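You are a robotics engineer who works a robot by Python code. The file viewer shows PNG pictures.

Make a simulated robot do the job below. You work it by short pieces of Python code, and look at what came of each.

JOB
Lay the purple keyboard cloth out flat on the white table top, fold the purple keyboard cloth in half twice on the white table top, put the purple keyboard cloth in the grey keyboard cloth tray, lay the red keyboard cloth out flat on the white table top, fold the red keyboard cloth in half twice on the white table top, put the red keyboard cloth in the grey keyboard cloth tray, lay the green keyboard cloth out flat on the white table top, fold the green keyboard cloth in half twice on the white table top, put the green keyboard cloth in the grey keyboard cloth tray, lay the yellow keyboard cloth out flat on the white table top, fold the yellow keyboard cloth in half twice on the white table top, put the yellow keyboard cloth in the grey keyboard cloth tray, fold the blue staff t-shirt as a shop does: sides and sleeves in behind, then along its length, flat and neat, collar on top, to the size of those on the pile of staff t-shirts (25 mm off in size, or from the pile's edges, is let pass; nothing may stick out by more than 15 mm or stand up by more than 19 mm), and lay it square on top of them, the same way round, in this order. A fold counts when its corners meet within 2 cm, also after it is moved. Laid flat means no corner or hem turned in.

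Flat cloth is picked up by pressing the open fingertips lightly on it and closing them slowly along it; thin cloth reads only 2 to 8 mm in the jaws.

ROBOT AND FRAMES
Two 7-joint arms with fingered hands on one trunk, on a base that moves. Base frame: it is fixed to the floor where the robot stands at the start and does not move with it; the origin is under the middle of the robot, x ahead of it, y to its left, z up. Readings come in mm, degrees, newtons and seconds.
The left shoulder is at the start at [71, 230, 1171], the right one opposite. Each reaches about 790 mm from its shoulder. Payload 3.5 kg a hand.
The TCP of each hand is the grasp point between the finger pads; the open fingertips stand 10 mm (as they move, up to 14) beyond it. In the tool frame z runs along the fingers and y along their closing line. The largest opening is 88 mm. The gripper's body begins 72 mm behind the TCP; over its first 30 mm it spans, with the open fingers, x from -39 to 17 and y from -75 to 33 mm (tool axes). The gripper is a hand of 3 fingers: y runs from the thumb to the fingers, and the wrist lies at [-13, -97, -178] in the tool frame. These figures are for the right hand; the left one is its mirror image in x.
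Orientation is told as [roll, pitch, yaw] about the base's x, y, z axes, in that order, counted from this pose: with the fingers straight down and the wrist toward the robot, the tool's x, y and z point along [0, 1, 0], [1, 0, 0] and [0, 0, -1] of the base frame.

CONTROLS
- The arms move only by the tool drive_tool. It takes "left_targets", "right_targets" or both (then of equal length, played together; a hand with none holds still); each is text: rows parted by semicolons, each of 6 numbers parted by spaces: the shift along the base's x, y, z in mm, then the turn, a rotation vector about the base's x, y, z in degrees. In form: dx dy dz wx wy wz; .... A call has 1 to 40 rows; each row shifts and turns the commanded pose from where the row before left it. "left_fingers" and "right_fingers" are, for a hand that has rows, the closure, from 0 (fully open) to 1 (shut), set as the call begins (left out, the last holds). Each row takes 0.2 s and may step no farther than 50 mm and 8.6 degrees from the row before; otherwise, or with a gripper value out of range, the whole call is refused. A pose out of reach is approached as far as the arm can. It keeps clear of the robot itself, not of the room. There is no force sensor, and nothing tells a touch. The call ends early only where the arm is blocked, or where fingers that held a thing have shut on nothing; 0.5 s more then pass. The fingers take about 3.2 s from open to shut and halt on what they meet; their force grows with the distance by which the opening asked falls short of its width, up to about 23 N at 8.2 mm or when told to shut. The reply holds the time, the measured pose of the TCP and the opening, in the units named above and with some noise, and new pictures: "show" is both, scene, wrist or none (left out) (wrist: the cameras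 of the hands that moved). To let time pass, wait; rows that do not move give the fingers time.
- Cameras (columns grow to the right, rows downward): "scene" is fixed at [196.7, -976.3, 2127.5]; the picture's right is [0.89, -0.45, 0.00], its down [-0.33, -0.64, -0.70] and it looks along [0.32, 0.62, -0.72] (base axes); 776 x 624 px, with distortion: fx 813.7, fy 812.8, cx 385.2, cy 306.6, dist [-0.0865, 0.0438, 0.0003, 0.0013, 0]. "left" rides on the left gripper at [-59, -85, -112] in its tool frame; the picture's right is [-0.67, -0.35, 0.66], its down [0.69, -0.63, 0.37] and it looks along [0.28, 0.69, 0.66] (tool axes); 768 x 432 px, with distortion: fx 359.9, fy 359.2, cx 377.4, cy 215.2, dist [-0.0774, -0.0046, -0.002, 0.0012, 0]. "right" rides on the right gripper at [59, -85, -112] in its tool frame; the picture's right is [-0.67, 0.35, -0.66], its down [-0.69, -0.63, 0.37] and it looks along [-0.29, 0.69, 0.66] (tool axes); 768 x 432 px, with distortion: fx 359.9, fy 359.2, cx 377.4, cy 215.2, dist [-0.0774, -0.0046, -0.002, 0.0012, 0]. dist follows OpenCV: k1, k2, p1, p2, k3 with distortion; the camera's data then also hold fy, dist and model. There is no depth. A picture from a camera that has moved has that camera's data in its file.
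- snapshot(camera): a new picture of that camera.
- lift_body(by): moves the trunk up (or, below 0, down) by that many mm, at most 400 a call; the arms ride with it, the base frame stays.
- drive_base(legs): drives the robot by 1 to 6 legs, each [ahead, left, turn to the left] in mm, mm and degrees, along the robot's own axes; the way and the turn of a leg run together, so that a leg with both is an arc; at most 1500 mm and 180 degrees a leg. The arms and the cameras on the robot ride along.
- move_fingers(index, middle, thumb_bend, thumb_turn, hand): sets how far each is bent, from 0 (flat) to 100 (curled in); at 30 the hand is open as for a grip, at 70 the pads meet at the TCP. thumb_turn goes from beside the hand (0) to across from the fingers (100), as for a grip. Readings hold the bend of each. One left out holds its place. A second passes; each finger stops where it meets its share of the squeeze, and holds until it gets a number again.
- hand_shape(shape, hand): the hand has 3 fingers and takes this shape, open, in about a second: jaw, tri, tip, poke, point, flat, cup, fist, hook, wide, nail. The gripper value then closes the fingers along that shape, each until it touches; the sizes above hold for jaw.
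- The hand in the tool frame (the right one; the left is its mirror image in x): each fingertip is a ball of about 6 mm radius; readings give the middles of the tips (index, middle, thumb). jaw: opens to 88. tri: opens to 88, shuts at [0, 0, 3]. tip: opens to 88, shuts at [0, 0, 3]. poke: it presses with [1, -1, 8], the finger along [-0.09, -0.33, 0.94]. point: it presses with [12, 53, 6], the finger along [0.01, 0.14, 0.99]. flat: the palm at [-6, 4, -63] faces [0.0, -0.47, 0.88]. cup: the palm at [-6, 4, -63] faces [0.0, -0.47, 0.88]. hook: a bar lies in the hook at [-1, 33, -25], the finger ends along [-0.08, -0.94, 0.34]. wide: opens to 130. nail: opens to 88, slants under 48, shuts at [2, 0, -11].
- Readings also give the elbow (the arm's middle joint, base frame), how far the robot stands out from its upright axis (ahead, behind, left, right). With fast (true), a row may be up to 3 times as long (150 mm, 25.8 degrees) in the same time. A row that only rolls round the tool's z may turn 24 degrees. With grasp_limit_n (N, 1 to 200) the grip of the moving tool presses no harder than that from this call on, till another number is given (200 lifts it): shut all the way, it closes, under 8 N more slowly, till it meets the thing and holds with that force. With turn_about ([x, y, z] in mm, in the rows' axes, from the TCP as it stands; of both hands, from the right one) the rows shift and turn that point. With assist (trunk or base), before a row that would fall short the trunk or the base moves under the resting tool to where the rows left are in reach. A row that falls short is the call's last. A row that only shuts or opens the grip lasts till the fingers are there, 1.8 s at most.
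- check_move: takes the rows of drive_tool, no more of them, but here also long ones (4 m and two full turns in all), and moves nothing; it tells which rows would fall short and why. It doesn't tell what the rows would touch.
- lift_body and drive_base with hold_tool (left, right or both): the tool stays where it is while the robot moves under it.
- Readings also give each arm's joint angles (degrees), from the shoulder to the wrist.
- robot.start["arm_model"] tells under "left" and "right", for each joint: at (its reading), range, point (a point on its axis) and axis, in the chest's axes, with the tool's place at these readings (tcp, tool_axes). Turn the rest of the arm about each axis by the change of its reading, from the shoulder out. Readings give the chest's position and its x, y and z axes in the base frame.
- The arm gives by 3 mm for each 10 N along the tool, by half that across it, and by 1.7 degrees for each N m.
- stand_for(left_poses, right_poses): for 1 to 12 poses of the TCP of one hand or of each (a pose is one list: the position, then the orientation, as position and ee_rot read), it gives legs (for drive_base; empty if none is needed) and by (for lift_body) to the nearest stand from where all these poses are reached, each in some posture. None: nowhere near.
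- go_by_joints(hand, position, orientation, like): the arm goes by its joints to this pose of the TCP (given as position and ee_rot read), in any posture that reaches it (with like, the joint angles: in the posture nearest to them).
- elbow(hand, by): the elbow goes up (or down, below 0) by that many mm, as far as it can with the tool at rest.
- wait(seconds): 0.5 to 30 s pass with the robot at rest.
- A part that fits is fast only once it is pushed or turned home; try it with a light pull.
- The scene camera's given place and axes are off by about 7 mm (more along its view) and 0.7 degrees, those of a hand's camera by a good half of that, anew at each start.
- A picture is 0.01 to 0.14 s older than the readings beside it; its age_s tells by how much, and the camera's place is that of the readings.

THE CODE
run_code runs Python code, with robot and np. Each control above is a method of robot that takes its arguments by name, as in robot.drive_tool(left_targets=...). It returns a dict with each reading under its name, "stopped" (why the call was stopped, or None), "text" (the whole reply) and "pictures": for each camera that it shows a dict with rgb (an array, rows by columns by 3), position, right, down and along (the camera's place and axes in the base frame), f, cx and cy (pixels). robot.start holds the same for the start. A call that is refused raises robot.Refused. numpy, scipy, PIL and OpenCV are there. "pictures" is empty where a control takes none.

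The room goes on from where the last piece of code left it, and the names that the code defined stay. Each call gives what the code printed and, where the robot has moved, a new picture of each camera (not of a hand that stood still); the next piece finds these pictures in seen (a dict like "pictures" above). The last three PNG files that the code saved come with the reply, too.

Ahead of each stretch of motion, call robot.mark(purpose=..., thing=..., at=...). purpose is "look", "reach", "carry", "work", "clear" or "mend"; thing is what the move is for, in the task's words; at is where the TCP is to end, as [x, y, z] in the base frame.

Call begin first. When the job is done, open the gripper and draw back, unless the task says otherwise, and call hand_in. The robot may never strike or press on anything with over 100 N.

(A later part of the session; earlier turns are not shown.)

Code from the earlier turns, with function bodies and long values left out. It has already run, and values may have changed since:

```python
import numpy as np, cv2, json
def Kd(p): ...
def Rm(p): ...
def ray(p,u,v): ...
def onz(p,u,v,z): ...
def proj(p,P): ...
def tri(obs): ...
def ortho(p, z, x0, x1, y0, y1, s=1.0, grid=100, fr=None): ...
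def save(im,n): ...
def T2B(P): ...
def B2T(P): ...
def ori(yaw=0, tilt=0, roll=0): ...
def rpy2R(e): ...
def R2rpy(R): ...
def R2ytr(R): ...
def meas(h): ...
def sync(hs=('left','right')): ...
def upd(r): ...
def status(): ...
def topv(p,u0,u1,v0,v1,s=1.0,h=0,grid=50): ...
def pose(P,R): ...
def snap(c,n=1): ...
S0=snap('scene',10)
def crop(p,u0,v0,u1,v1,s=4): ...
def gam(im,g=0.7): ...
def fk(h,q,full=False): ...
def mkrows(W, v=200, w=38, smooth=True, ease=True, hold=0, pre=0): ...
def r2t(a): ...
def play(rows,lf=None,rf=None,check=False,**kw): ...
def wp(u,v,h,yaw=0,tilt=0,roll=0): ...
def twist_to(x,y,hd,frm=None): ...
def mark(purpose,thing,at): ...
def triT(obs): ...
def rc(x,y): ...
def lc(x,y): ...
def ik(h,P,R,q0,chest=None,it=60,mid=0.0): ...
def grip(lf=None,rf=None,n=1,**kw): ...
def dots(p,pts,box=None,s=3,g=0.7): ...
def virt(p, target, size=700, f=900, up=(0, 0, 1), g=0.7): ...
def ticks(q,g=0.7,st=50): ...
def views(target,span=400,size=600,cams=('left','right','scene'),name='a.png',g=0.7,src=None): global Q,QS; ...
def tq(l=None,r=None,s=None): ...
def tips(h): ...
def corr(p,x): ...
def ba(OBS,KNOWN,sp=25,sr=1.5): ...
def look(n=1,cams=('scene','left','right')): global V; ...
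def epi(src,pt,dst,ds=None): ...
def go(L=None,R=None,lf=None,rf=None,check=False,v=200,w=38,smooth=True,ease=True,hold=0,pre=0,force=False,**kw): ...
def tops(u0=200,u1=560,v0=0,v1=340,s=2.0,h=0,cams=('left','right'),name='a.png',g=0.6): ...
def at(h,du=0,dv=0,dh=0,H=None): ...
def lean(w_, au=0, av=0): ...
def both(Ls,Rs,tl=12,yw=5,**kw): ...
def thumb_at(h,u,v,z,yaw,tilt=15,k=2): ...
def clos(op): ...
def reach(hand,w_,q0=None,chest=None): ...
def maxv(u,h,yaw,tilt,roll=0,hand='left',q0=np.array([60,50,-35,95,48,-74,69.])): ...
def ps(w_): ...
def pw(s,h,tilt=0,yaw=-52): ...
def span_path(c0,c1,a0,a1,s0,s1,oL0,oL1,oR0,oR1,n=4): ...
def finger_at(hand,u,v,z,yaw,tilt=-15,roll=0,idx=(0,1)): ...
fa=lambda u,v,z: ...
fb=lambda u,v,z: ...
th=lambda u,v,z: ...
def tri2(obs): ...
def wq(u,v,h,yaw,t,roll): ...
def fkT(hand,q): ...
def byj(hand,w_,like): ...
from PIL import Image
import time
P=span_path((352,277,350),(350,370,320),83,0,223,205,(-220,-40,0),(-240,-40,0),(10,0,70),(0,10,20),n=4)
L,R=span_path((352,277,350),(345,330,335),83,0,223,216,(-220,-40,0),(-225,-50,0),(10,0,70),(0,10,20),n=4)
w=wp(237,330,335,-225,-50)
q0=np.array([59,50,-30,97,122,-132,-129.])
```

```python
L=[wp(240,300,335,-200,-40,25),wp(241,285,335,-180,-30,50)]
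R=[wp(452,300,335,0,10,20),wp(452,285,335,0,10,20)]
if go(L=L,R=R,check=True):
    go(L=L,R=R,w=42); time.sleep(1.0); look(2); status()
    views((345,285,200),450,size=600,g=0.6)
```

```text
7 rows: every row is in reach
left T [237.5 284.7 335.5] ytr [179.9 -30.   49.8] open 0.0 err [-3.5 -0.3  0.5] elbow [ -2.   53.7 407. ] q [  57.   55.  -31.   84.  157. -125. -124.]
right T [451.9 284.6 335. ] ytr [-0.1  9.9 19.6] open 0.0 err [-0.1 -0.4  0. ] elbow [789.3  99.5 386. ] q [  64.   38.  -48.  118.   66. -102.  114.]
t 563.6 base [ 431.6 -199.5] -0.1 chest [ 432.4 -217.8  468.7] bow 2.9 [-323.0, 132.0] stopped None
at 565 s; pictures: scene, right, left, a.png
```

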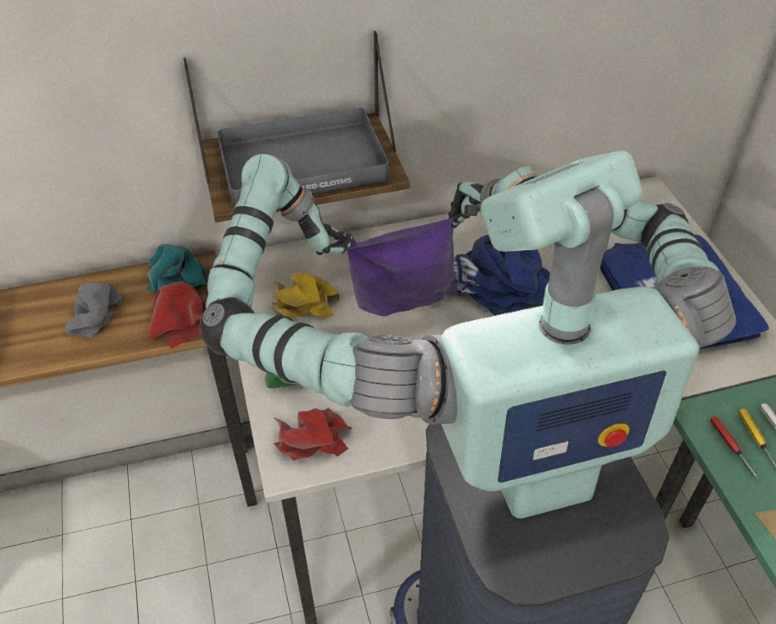

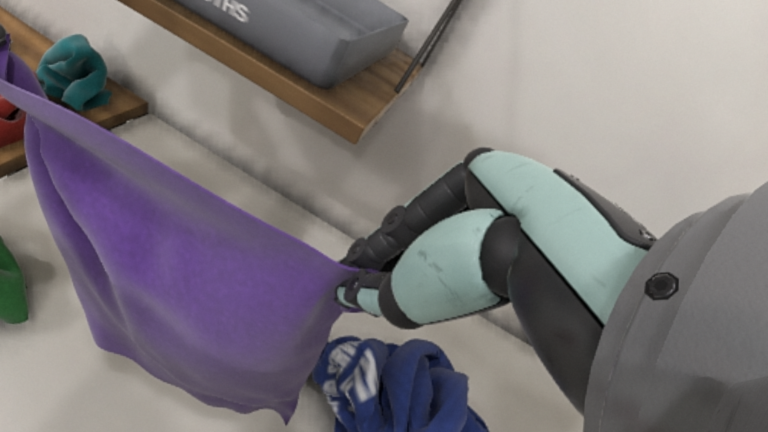

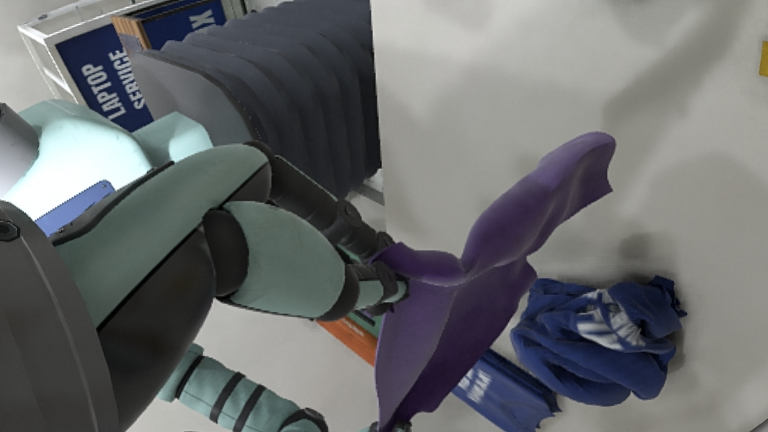

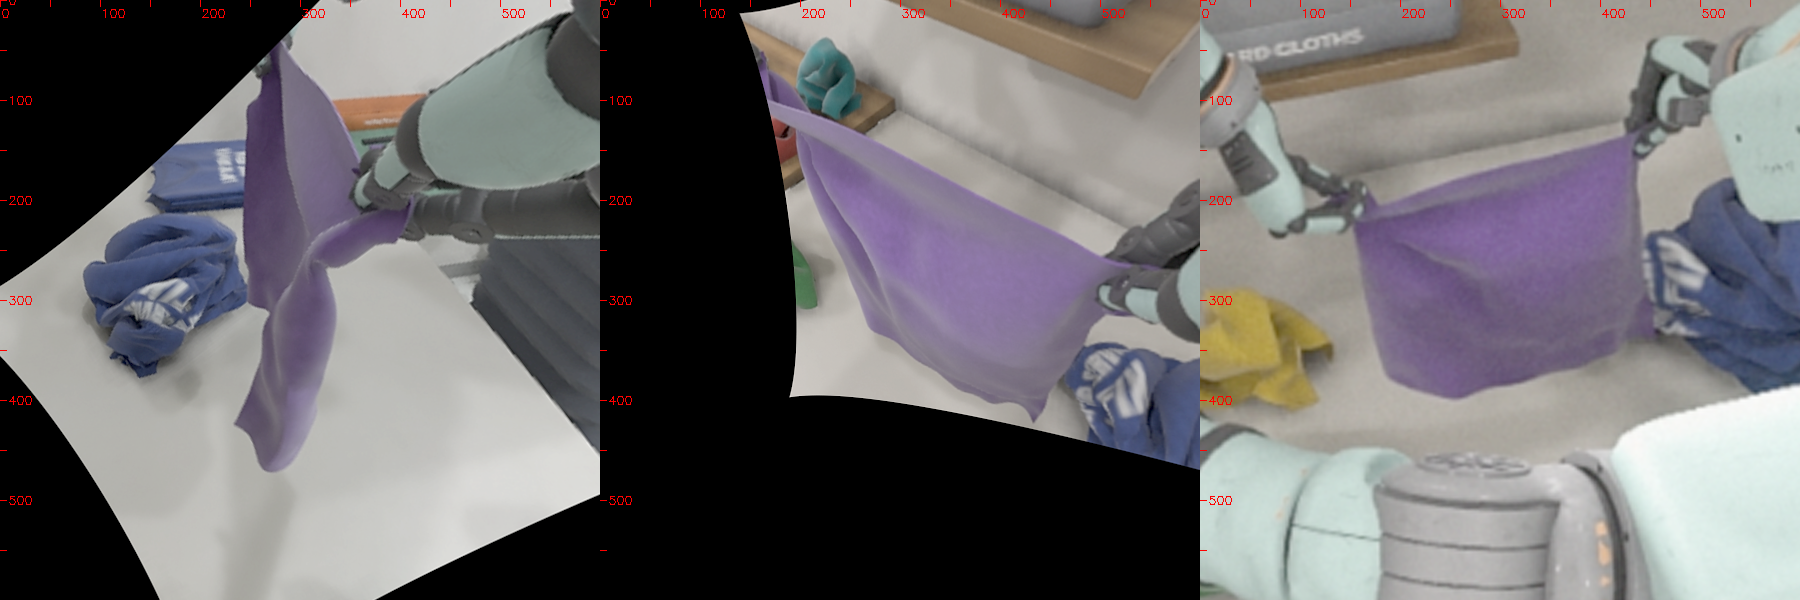

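```python
RT=np.array([T2B((1,0,0)),T2B((0,1,0)),T2B((0,0,1))]).T-np.array(T2B((0,0,0)))[:,None]
def axT(W): return np.round((RT.T@W[1]).T,2).tolist()
q0=np.array([57,55,-31,84,157,-125,-124.])
for (y,t,r) in [(-180,-40,65),(-180,-50,75),(-180,-50,90),(-180,-60,90),(-180,-70,90),(-180,-60,100),(-180,-80,90)]:
  for P in [(237,300,335),(237,330,290)]:
    W=wp(*P,y,t,r)
    q,e=ik('left',*W,q0)
    print((y,t,r),np.round(q),round(float(e),1),axT(W))
```

```text
(-180, -40, 65) [  52.   49.  -22.   77.  157. -127. -142.] 0.4 [[0.42, -0.58, 0.69], [0.0, -0.77, -0.64], [0.91, 0.27, -0.32]]
(-180, -40, 65) [  54.   43.  -23.   64.  151. -130. -150.] 0.2 [[0.42, -0.58, 0.69], [0.0, -0.77, -0.64], [0.91, 0.27, -0.32]]
(-180, -50, 75) [  49.   46.  -16.   76.  156. -130. -155.] 0.3 [[0.26, -0.74, 0.62], [0.0, -0.64, -0.77], [0.97, 0.2, -0.17]]
(-180, -50, 75) [  51.   40.  -17.   62.  151. -132. -163.] 0.1 [[0.26, -0.74, 0.62], [0.0, -0.64, -0.77], [0.97, 0.2, -0.17]]
(-180, -50, 90) [  55.   44.  -22.   60.  162. -144. -162.] 64.0 [[0.0, -0.77, 0.64], [0.0, -0.64, -0.77], [1.0, -0.0, -0.0]]
(-180, -50, 90) [  59.   35.  -17.   40.  162. -156. -165.] 37.7 [[0.0, -0.77, 0.64], [0.0, -0.64, -0.77], [1.0, -0.0, -0.0]]
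(-180, -60, 90) [  50.   42.  -15.   67.  162. -139. -170.] 8.6 [[0.0, -0.87, 0.5], [0.0, -0.5, -0.87], [1.0, -0.0, -0.0]]
(-180, -60, 90) [  54.   32.   -6.   50.  157. -153. -170.] 0.4 [[0.0, -0.87, 0.5], [0.0, -0.5, -0.87], [1.0, -0.0, -0.0]]
(-180, -70, 90) [  46.   37.   -3.   73.  155. -144. -170.] 0.4 [[0.0, -0.94, 0.34], [0.0, -0.34, -0.94], [1.0, -0.0, -0.0]]
(-180, -70, 90) [  50.   27.    7.   58.  149. -159. -170.] 0.5 [[0.0, -0.94, 0.34], [0.0, -0.34, -0.94], [1.0, -0.0, -0.0]]
(-180, -60, 100) [  56.   43.  -22.   55.  162. -152. -170.] 90.3 [[-0.17, -0.85, 0.49], [0.0, -0.5, -0.87], [0.98, -0.15, 0.09]]
(-180, -60, 100) [  63.   32.  -15.   31.  162. -162. -170.] 57.3 [[-0.17, -0.85, 0.49], [0.0, -0.5, -0.87], [0.98, -0.15, 0.09]]
(-180, -80, 90) [  44.   30.    8.   79.  149. -152. -170.] 0.4 [[0.0, -0.98, 0.17], [0.0, -0.17, -0.98], [1.0, -0.0, -0.0]]
(-180, -80, 90) [  48.   21.   17.   66.  143. -162. -170.] 15.6 [[0.0, -0.98, 0.17], [0.0, -0.17, -0.98], [1.0, -0.0, -0.0]]
at 565 s; pictures: none, as the robot has not moved
```

```python
L=[wp(243,278,335,-180,-50,80)]
R=[wp(452,278,335,0,10,20)]
if go(L=L,R=R,check=True):
    go(L=L,R=R,w=42); time.sleep(1.0); look(2); status()
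    views((345,278,200),450,size=600,g=0.6)
```

```text
6 rows: every row is in reach
left T [241.7 277.1 335.6] ytr [-179.8  -49.7   80. ] open 0.0 err [-1.3 -0.9  0.6] elbow [ 10.7  37.  347. ] q [  46.   47.  -15.   80.  161. -130. -155.]
right T [452.8 277.9 334.9] ytr [-0.1  9.9 19.6] open 0.0 err [ 0.8 -0.1 -0.1] elbow [790.7  97.8 386. ] q [  64.   39.  -48.  119.   67. -103.  115.]
t 567.5 base [ 431.6 -199.5] -0.1 chest [ 432.4 -217.9  468.7] bow 2.9 [-323.0, 132.0] stopped None
at 568 s; pictures: scene, right, left, a.png
```

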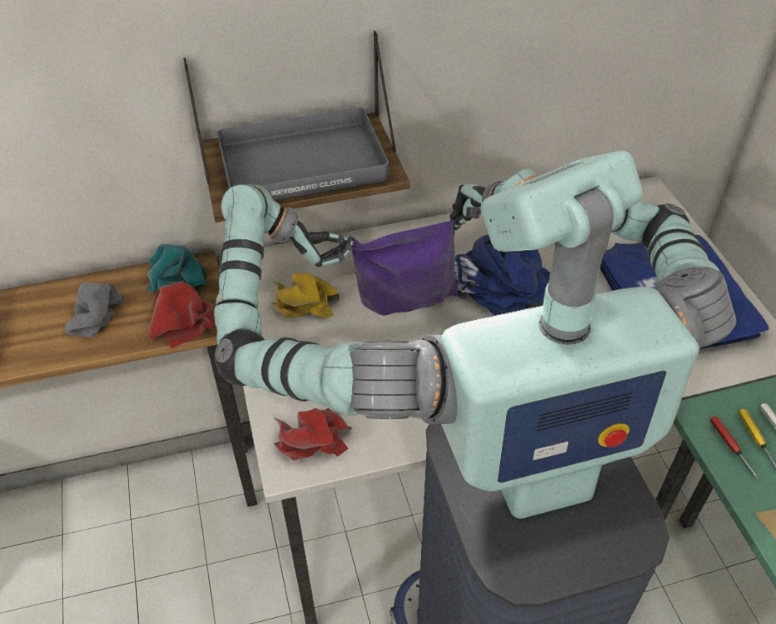

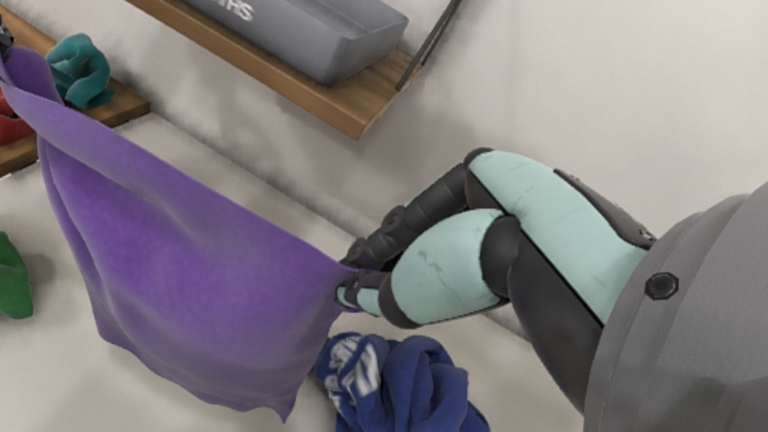

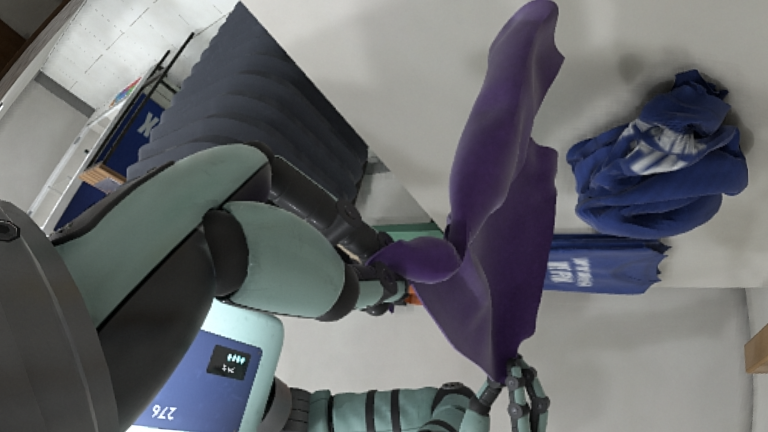

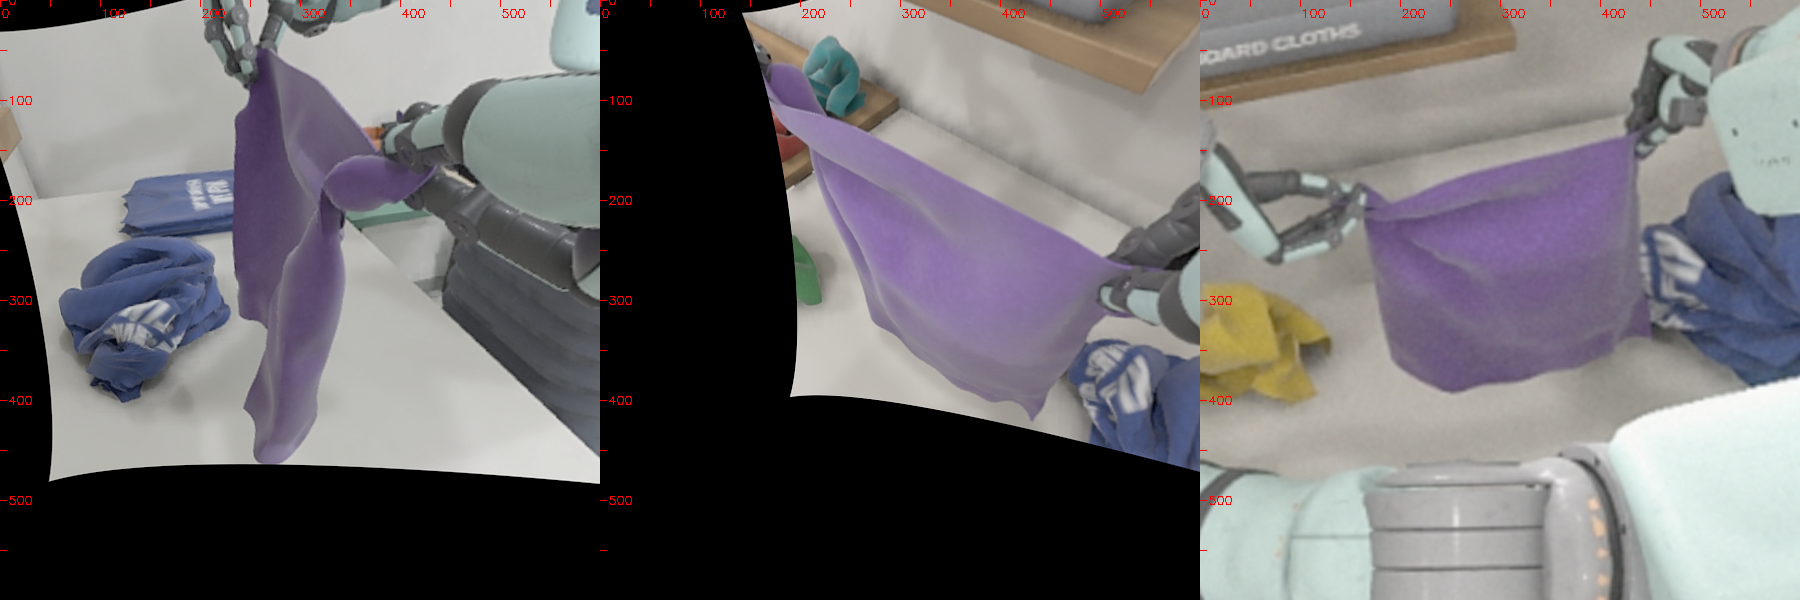

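```python
look(4)
views((265,285,325),130,size=600,g=0.5)
im=V['left']['rgb'][170:400,330:570]
im=(255*(np.asarray(im,float)/255)**0.55).astype(np.uint8)
Image.fromarray(im).resize((1200,1150),Image.BICUBIC).save('b.png')
```

```text
at 568 s; pictures: a.png, b.png
```

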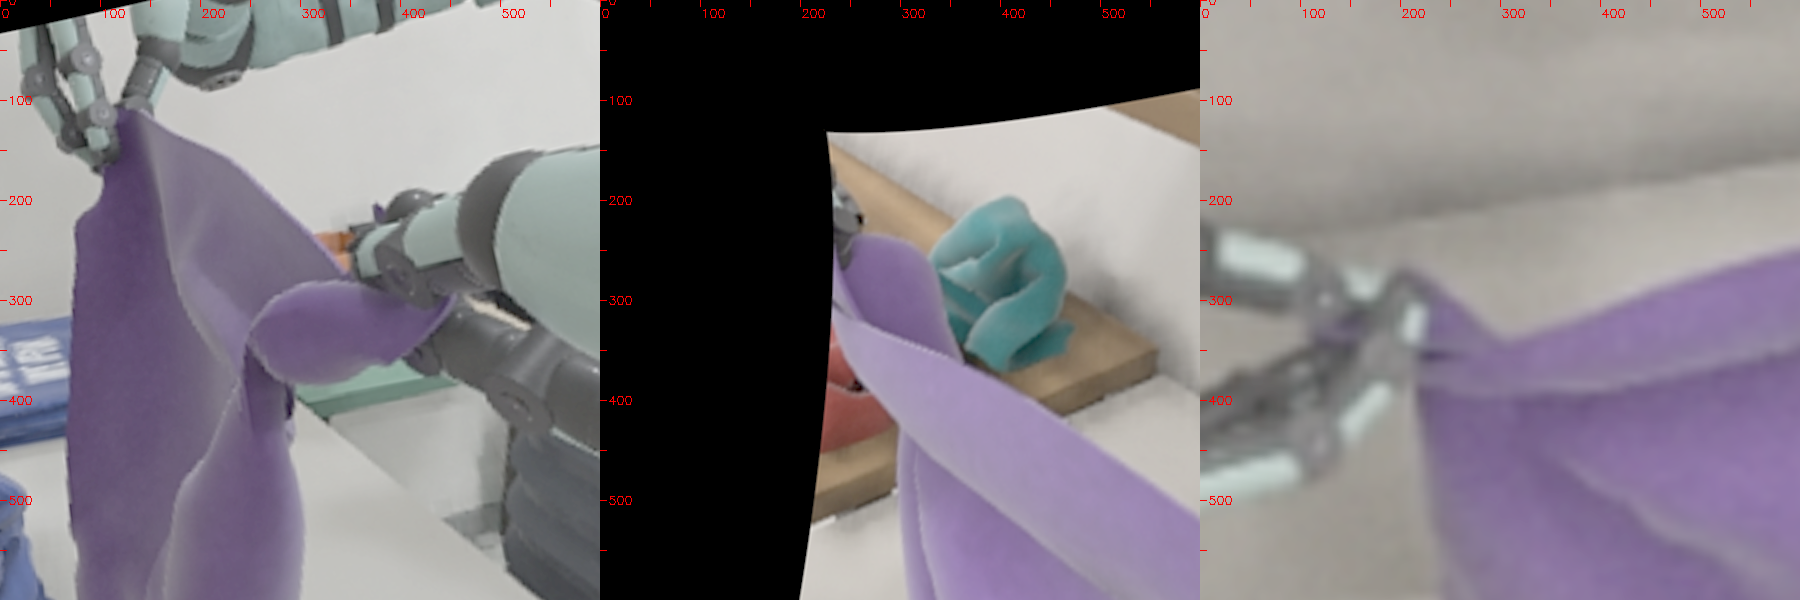

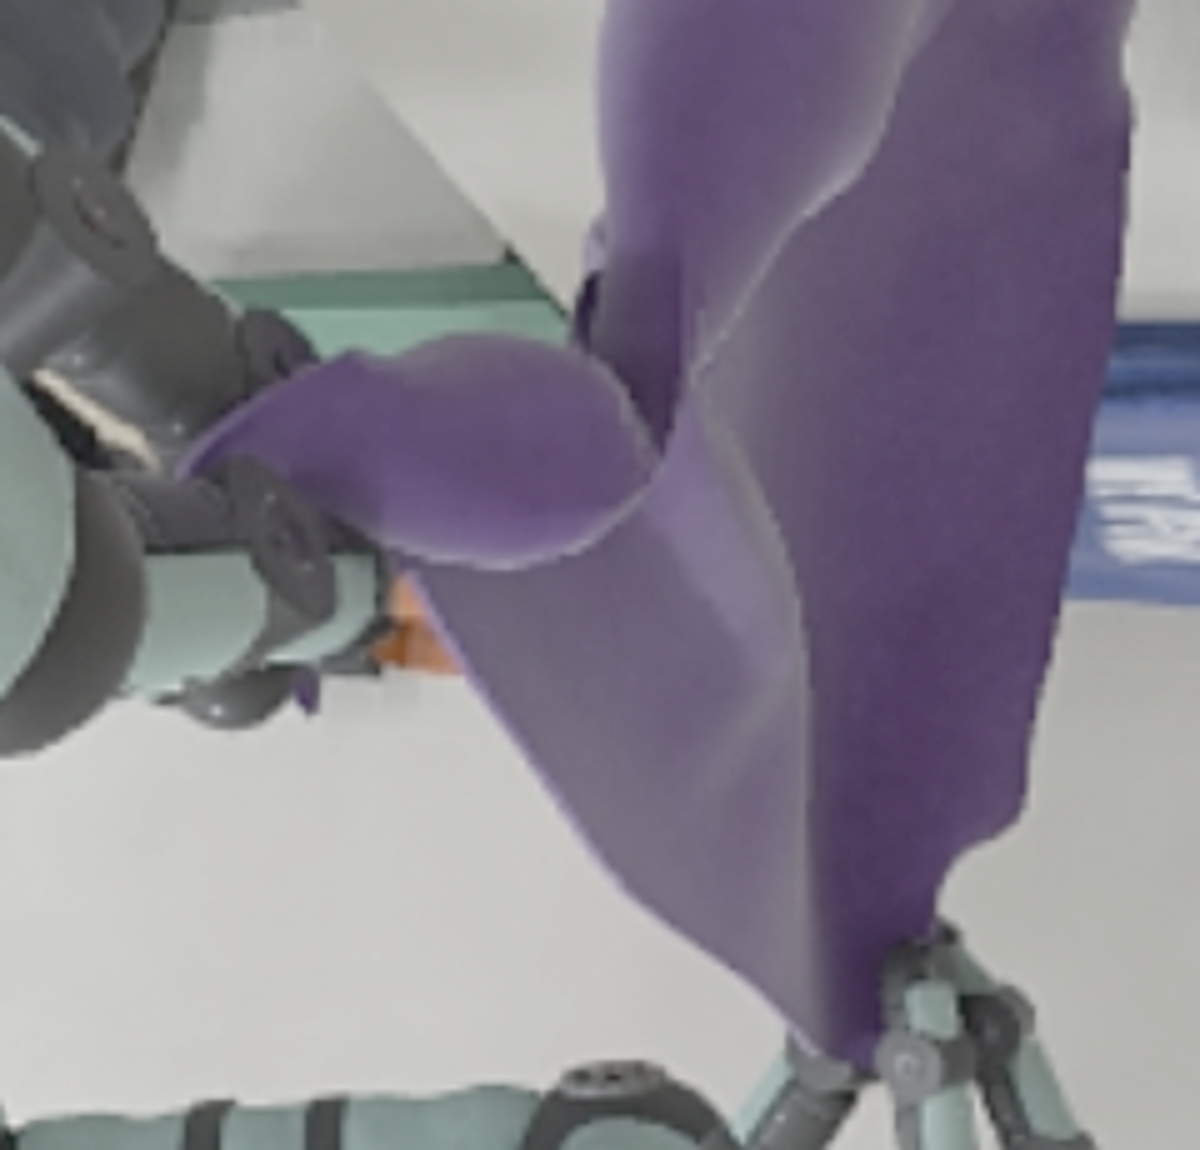

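```python
L=[wp(243,280,335,-175,-40,40),wp(243,285,335,-150,-35,5),wp(243,295,335,-100,-20,0),wp(242,305,332,-50,-5,-8),wp(238,320,325,0,10,-20)]
R=[wp(452,280,335,0,10,20),wp(452,285,335,0,10,20),wp(452,295,335,0,10,20),wp(452,305,332,0,10,20),wp(452,320,325,0,10,20)]
if go(L=L,R=R,check=True,w=42):
    mark('mend','untwist the held corner of the purple keyboard cloth',(238,320,325))
    go(L=L,R=R,w=42); time.sleep(1.0); look(2); status()
    views((345,320,200),450,size=600,g=0.6)
```

```text
33 rows: every row is in reach
left T [236.9 319.6 325.8] ytr [  0.3   9.9 -20.1] open 0.0 err [-1.1 -0.4  0.8] elbow [-53.6   7.2 483. ] q [ 66.  76. -60. 117.  69. -57.  91.]
right T [452.8 320.  324.9] ytr [-0.1  9.9 19.6] open 0.0 err [ 0.8 -0.  -0.1] elbow [782.6 102.2 381. ] q [ 64.  37. -48. 110.  63. -94. 106.]
t 575.6 base [ 431.6 -199.5] -0.1 chest [ 432.4 -217.7  466.8] bow 2.9 [-323.0, 132.0] stopped None
at 577 s; pictures: scene, right, left, a.png
```

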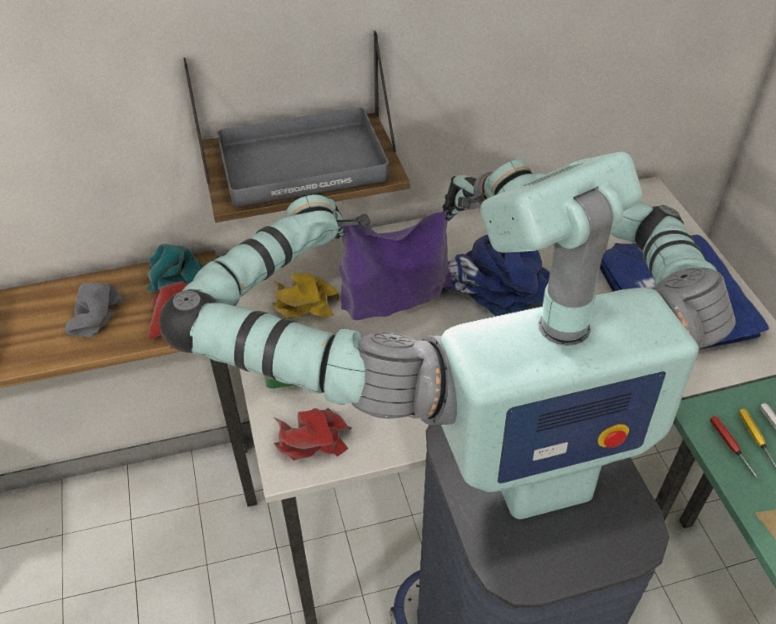

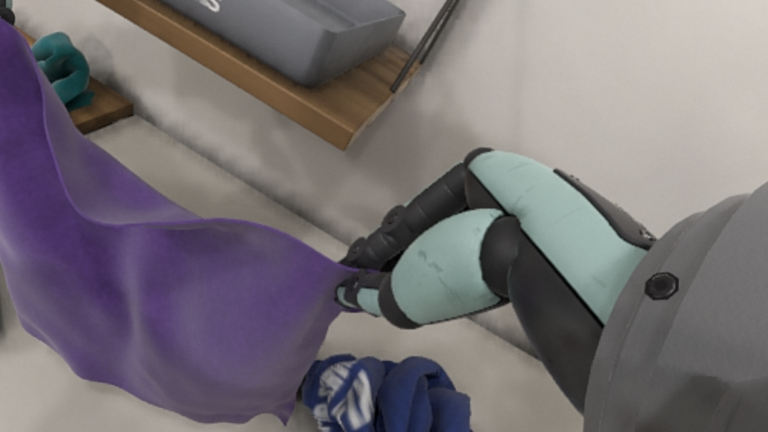

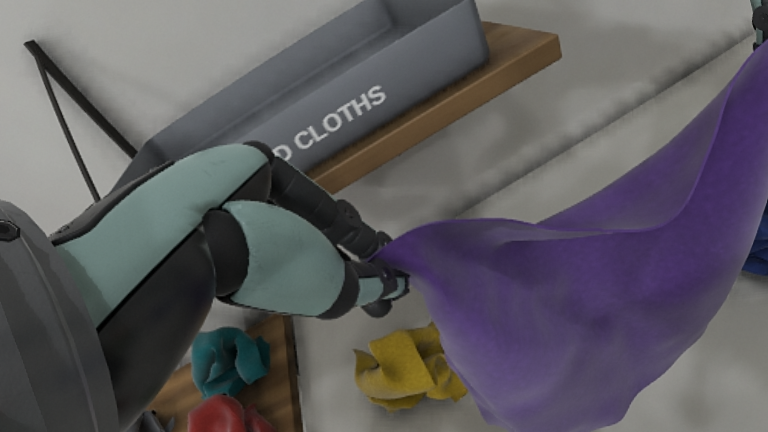

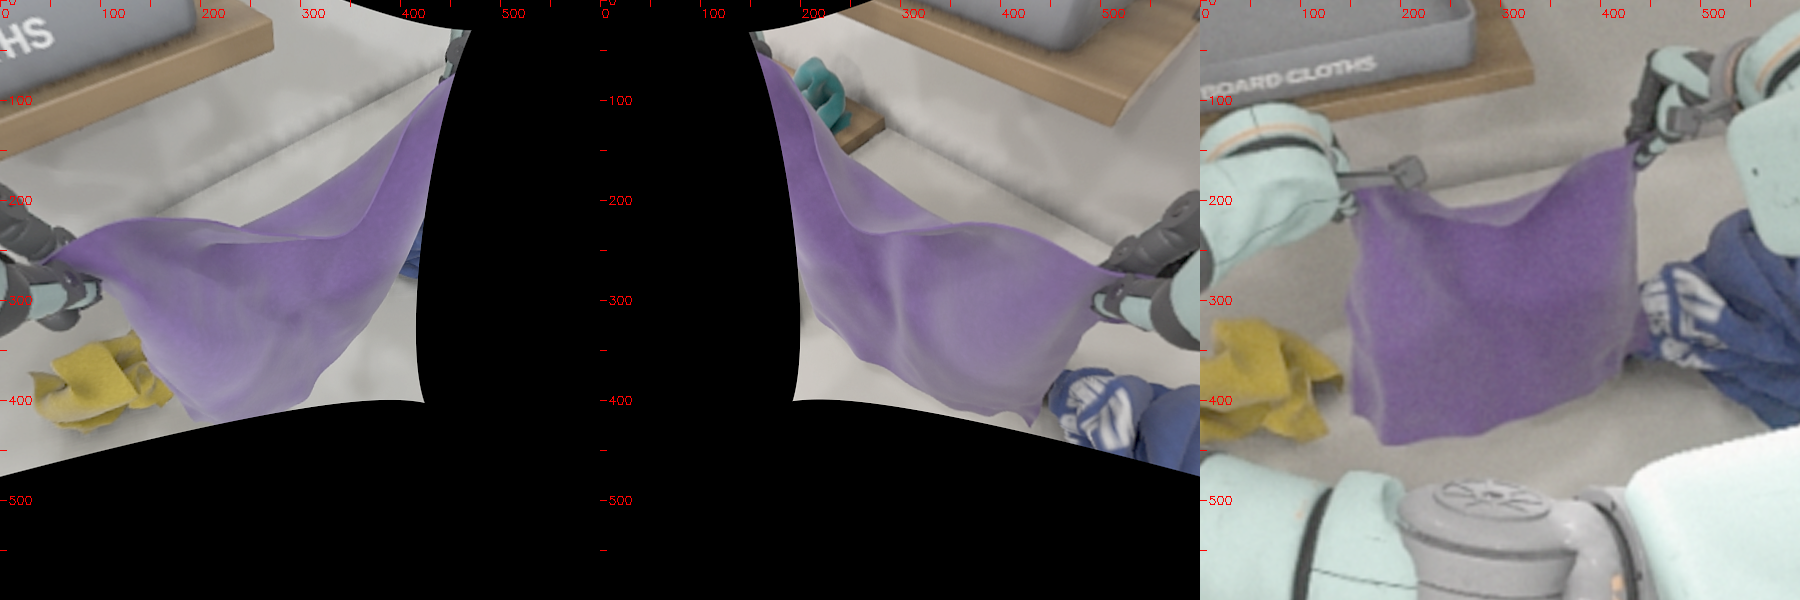

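```python
mark('work','lay the purple keyboard cloth out flat',(228,345,290))
go(L=[wp(228,345,290,0,10,-18)],R=[wp(490,345,290,0,10,18)],v=100); time.sleep(0.8); look(2); status()
views((360,345,170),450,size=600,g=0.6)
import copy
_V=V
V={'scene':S0} if 'rgb' in S0 else S0
tops(0,800,0,600,s=1.2,h=10,cams=('scene',),name='b.png')
V=_V
```

```text
left T [229.2 344.5 290.3] ytr [  0.2  10.  -18.2] open 0.0 err [ 1.2 -0.5  0.3] elbow [-44.9  19.2 462. ] q [ 63.  71. -62. 110.  65. -54.  87.]
right T [489.  345.1 289.6] ytr [-0.2  9.8 18. ] open 0.0 err [-1.   0.1 -0.4] elbow [802.2  86.9 368. ] q [ 59.  40. -48. 106.  59. -86.  98.]
t 578.2 base [ 431.6 -199.5] -0.1 chest [ 432.6 -217.4  466.8] bow 2.9 [-323.0, 132.0] stopped None
at 580 s; pictures: scene, right, left, a.png, b.png
```

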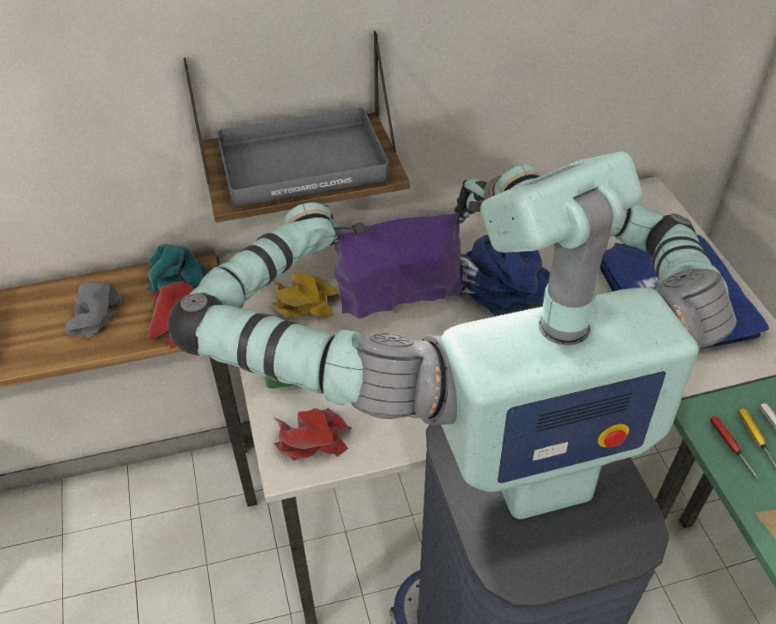

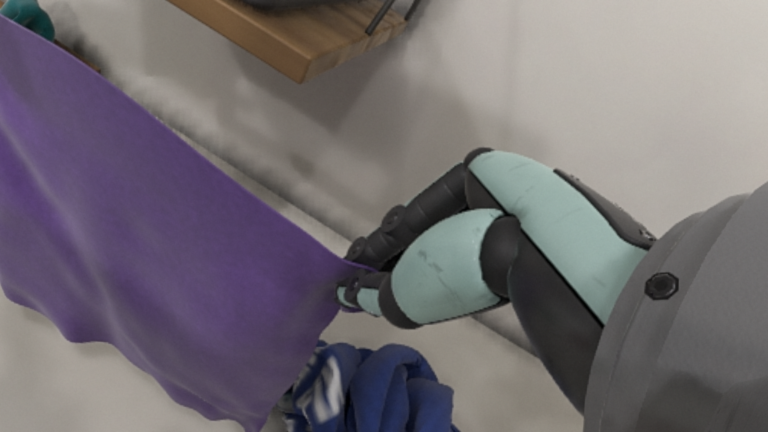

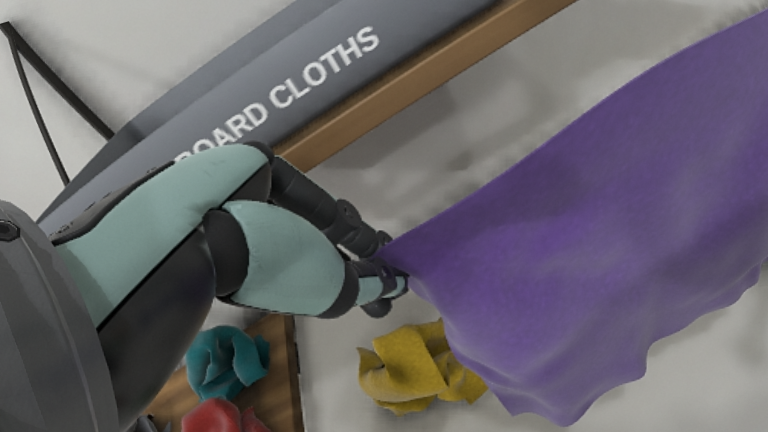

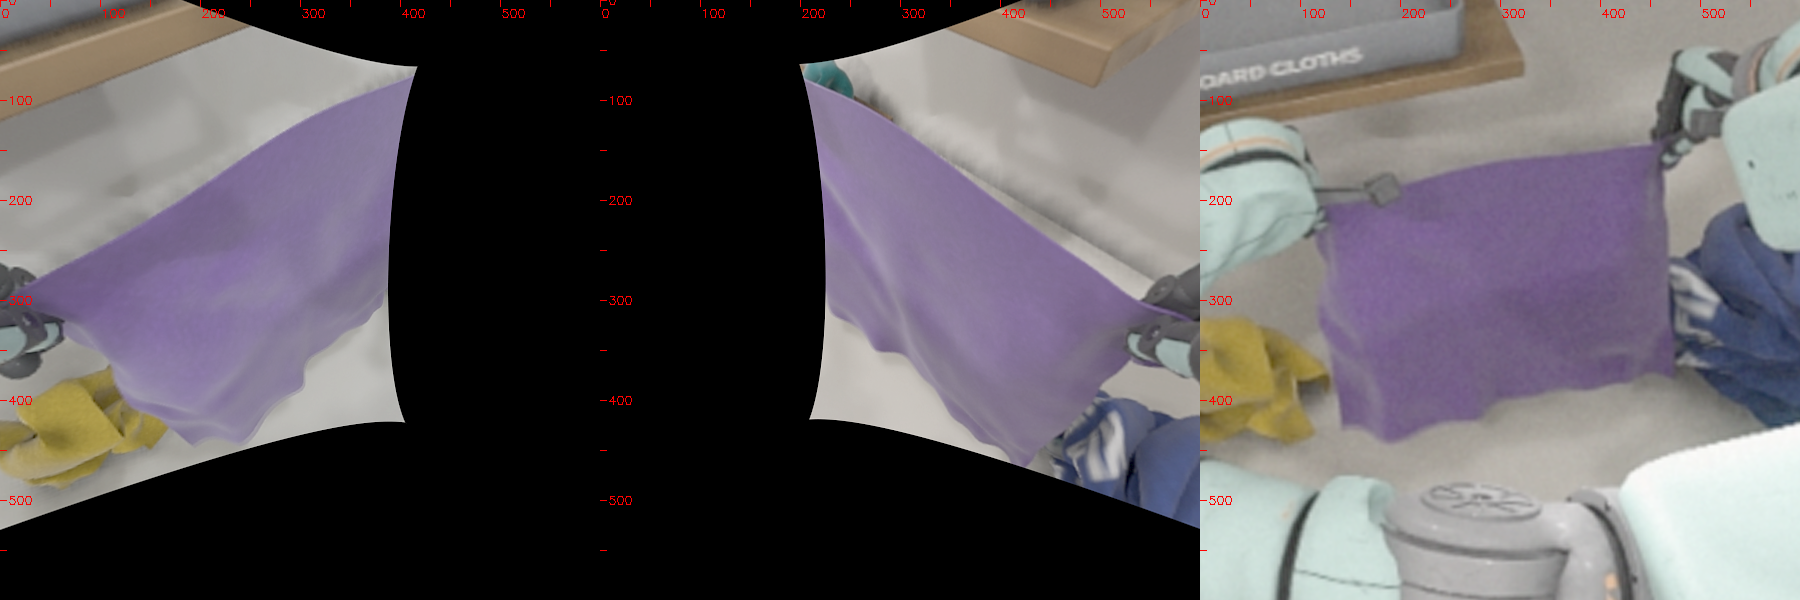

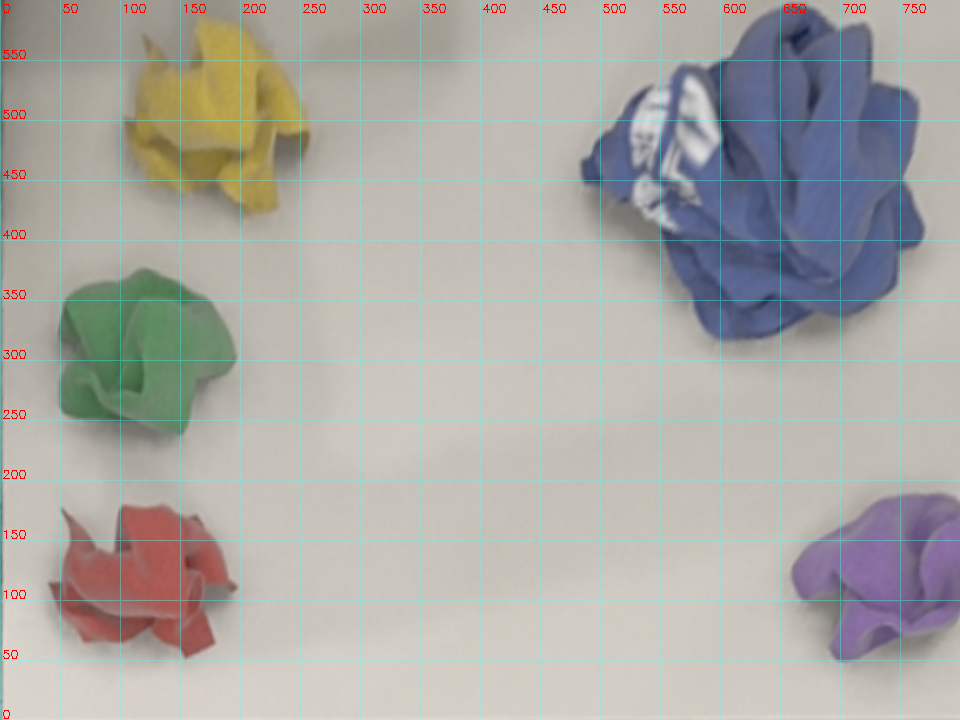

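```python
def lay_path(uL,uR,dv=0,yend=40,Hs=232):
    k=Hs/232
    prof=[(357,264,0,18),(342,238,0,18),(308,213,3,17),(230,147,12,14),(150,80,24,9),(102,36,34,4),(82,19,40,0)]
    L=[];R=[]
    for v,h,y,r in prof:
        y=y*yend/40
        vv=82+(v-82)*k+dv; hh=19+(h-19)*k
        L.append(wp(uL,vv,hh,-y,10,-r)); R.append(wp(uR,vv,hh,y,10,r))
    return L,R
L,R=lay_path(229,491)
if go(L=L,R=R,check=True):
    mark('work','lay the purple keyboard cloth out flat',(229,82,19))
    go(L=L,R=R,v=150); look(2); status()
    tops(180,560,20,380,s=2.0)
```

```text
12 rows: every row is in reach
left T [231.1  80.3  19.4] ytr [-39.7  10.3  -0.2] open 0.0 err [ 2.1 -1.7  0.4] elbow [ -73.9 -120.7  336. ] q [ 14.  68. -68. 122.  -7. -30.  73.]
right T [489.9  80.7  19.4] ytr [39.7 10.  -0.1] open 0.0 err [-1.1 -1.3  0.4] elbow [854.  -58.6 254. ] q [ 25.  44. -78. 120.   4. -58.  77.]
t 584.1 base [ 431.6 -199.5] -0.1 chest [ 432.7 -220.   467.4] bow 2.8 [-323.0, 132.0] stopped None
at 584 s; pictures: scene, right, left, a.png
```

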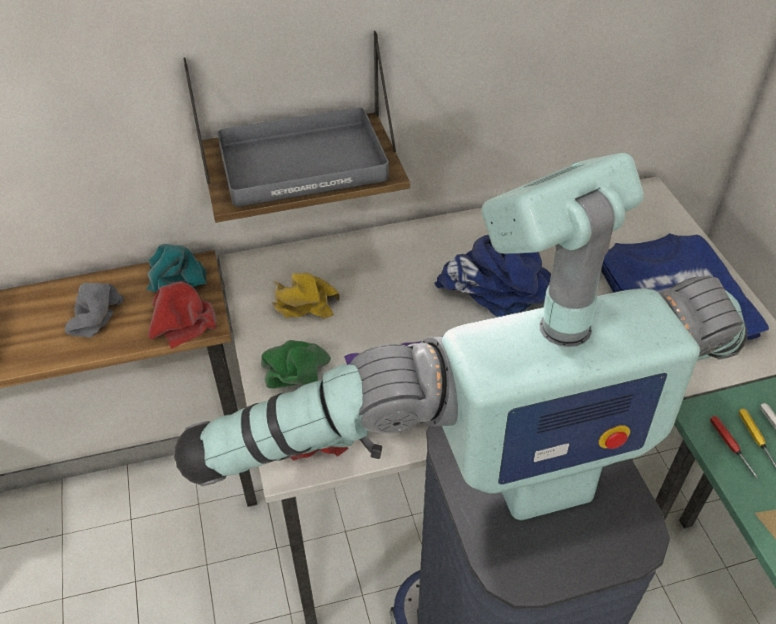

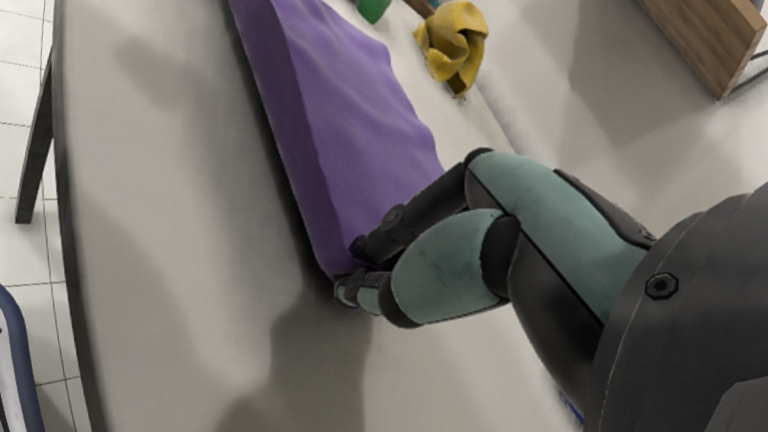

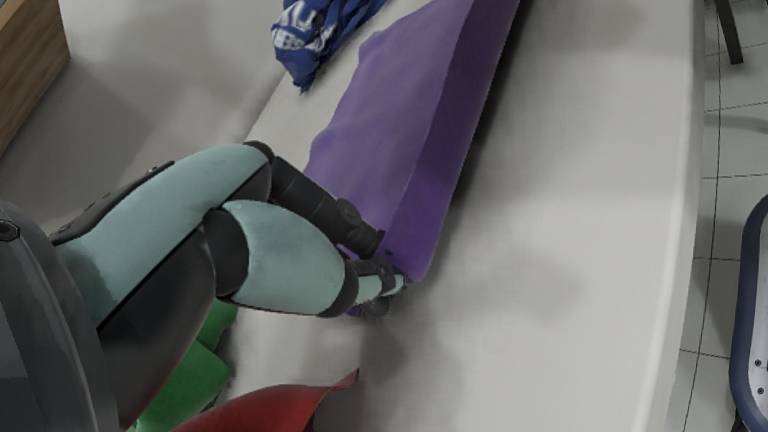

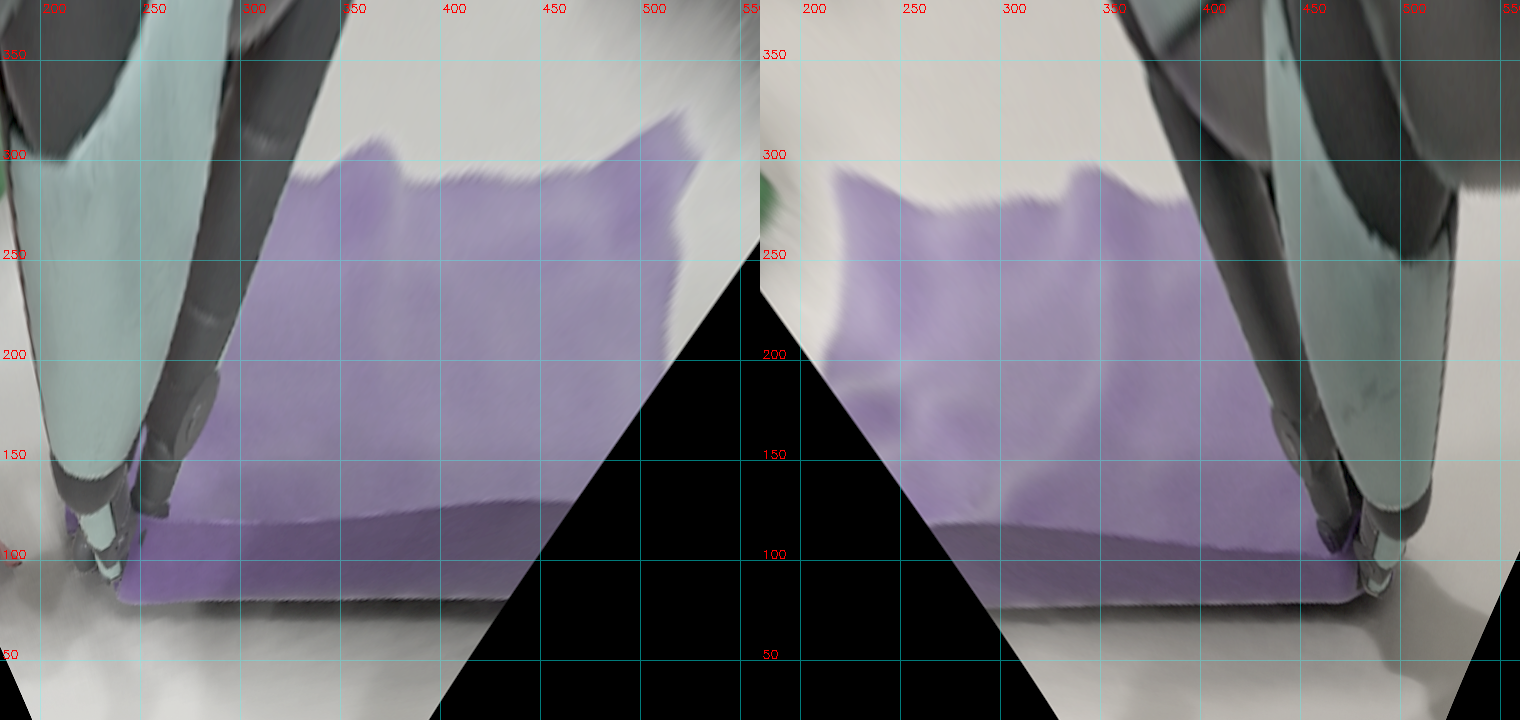

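```python
mark('clear','purple keyboard cloth',(215,150,130))
go(L=[wp(232,80,17,-40,16)],R=[wp(488,80,17,40,16)])
grip(lf=clos(30),rf=clos(30))
look(1); tops(180,560,20,380,s=1.5,name='b.png')
L=[wp(224,76,30,-42,14),wp(212,90,75,-45,10),wp(210,150,130,-50,8)]
R=[wp(496,76,30,42,14),wp(508,90,75,45,10),wp(515,150,130,50,8)]
go(L=L,R=R,lf=clos(38),rf=clos(38)); look(2); status()
tops(180,560,20,380,s=2.0)
```

```text
left T [209.1 149.4 130.7] ytr [-49.5   8.3  -0.1] open 37.0 err [-0.9 -0.6  0.7] elbow [-82.4 -45.8 469. ] q [ 56.  84. -93. 127.  24. -17.  57.]
right T [515.9 150.3 129.4] ytr [50.   7.8 -0.3] open 37.2 err [ 0.9  0.3 -0.6] elbow [885.9  23.7 376. ] q [ 52.  59. -80. 128.  34. -50.  65.]
t 588.6 base [ 431.6 -199.5] -0.1 chest [ 432.7 -218.9  467.8] bow 2.8 [-323.0, 132.0] stopped None
at 589 s; pictures: scene, right, left, b.png, a.png
```

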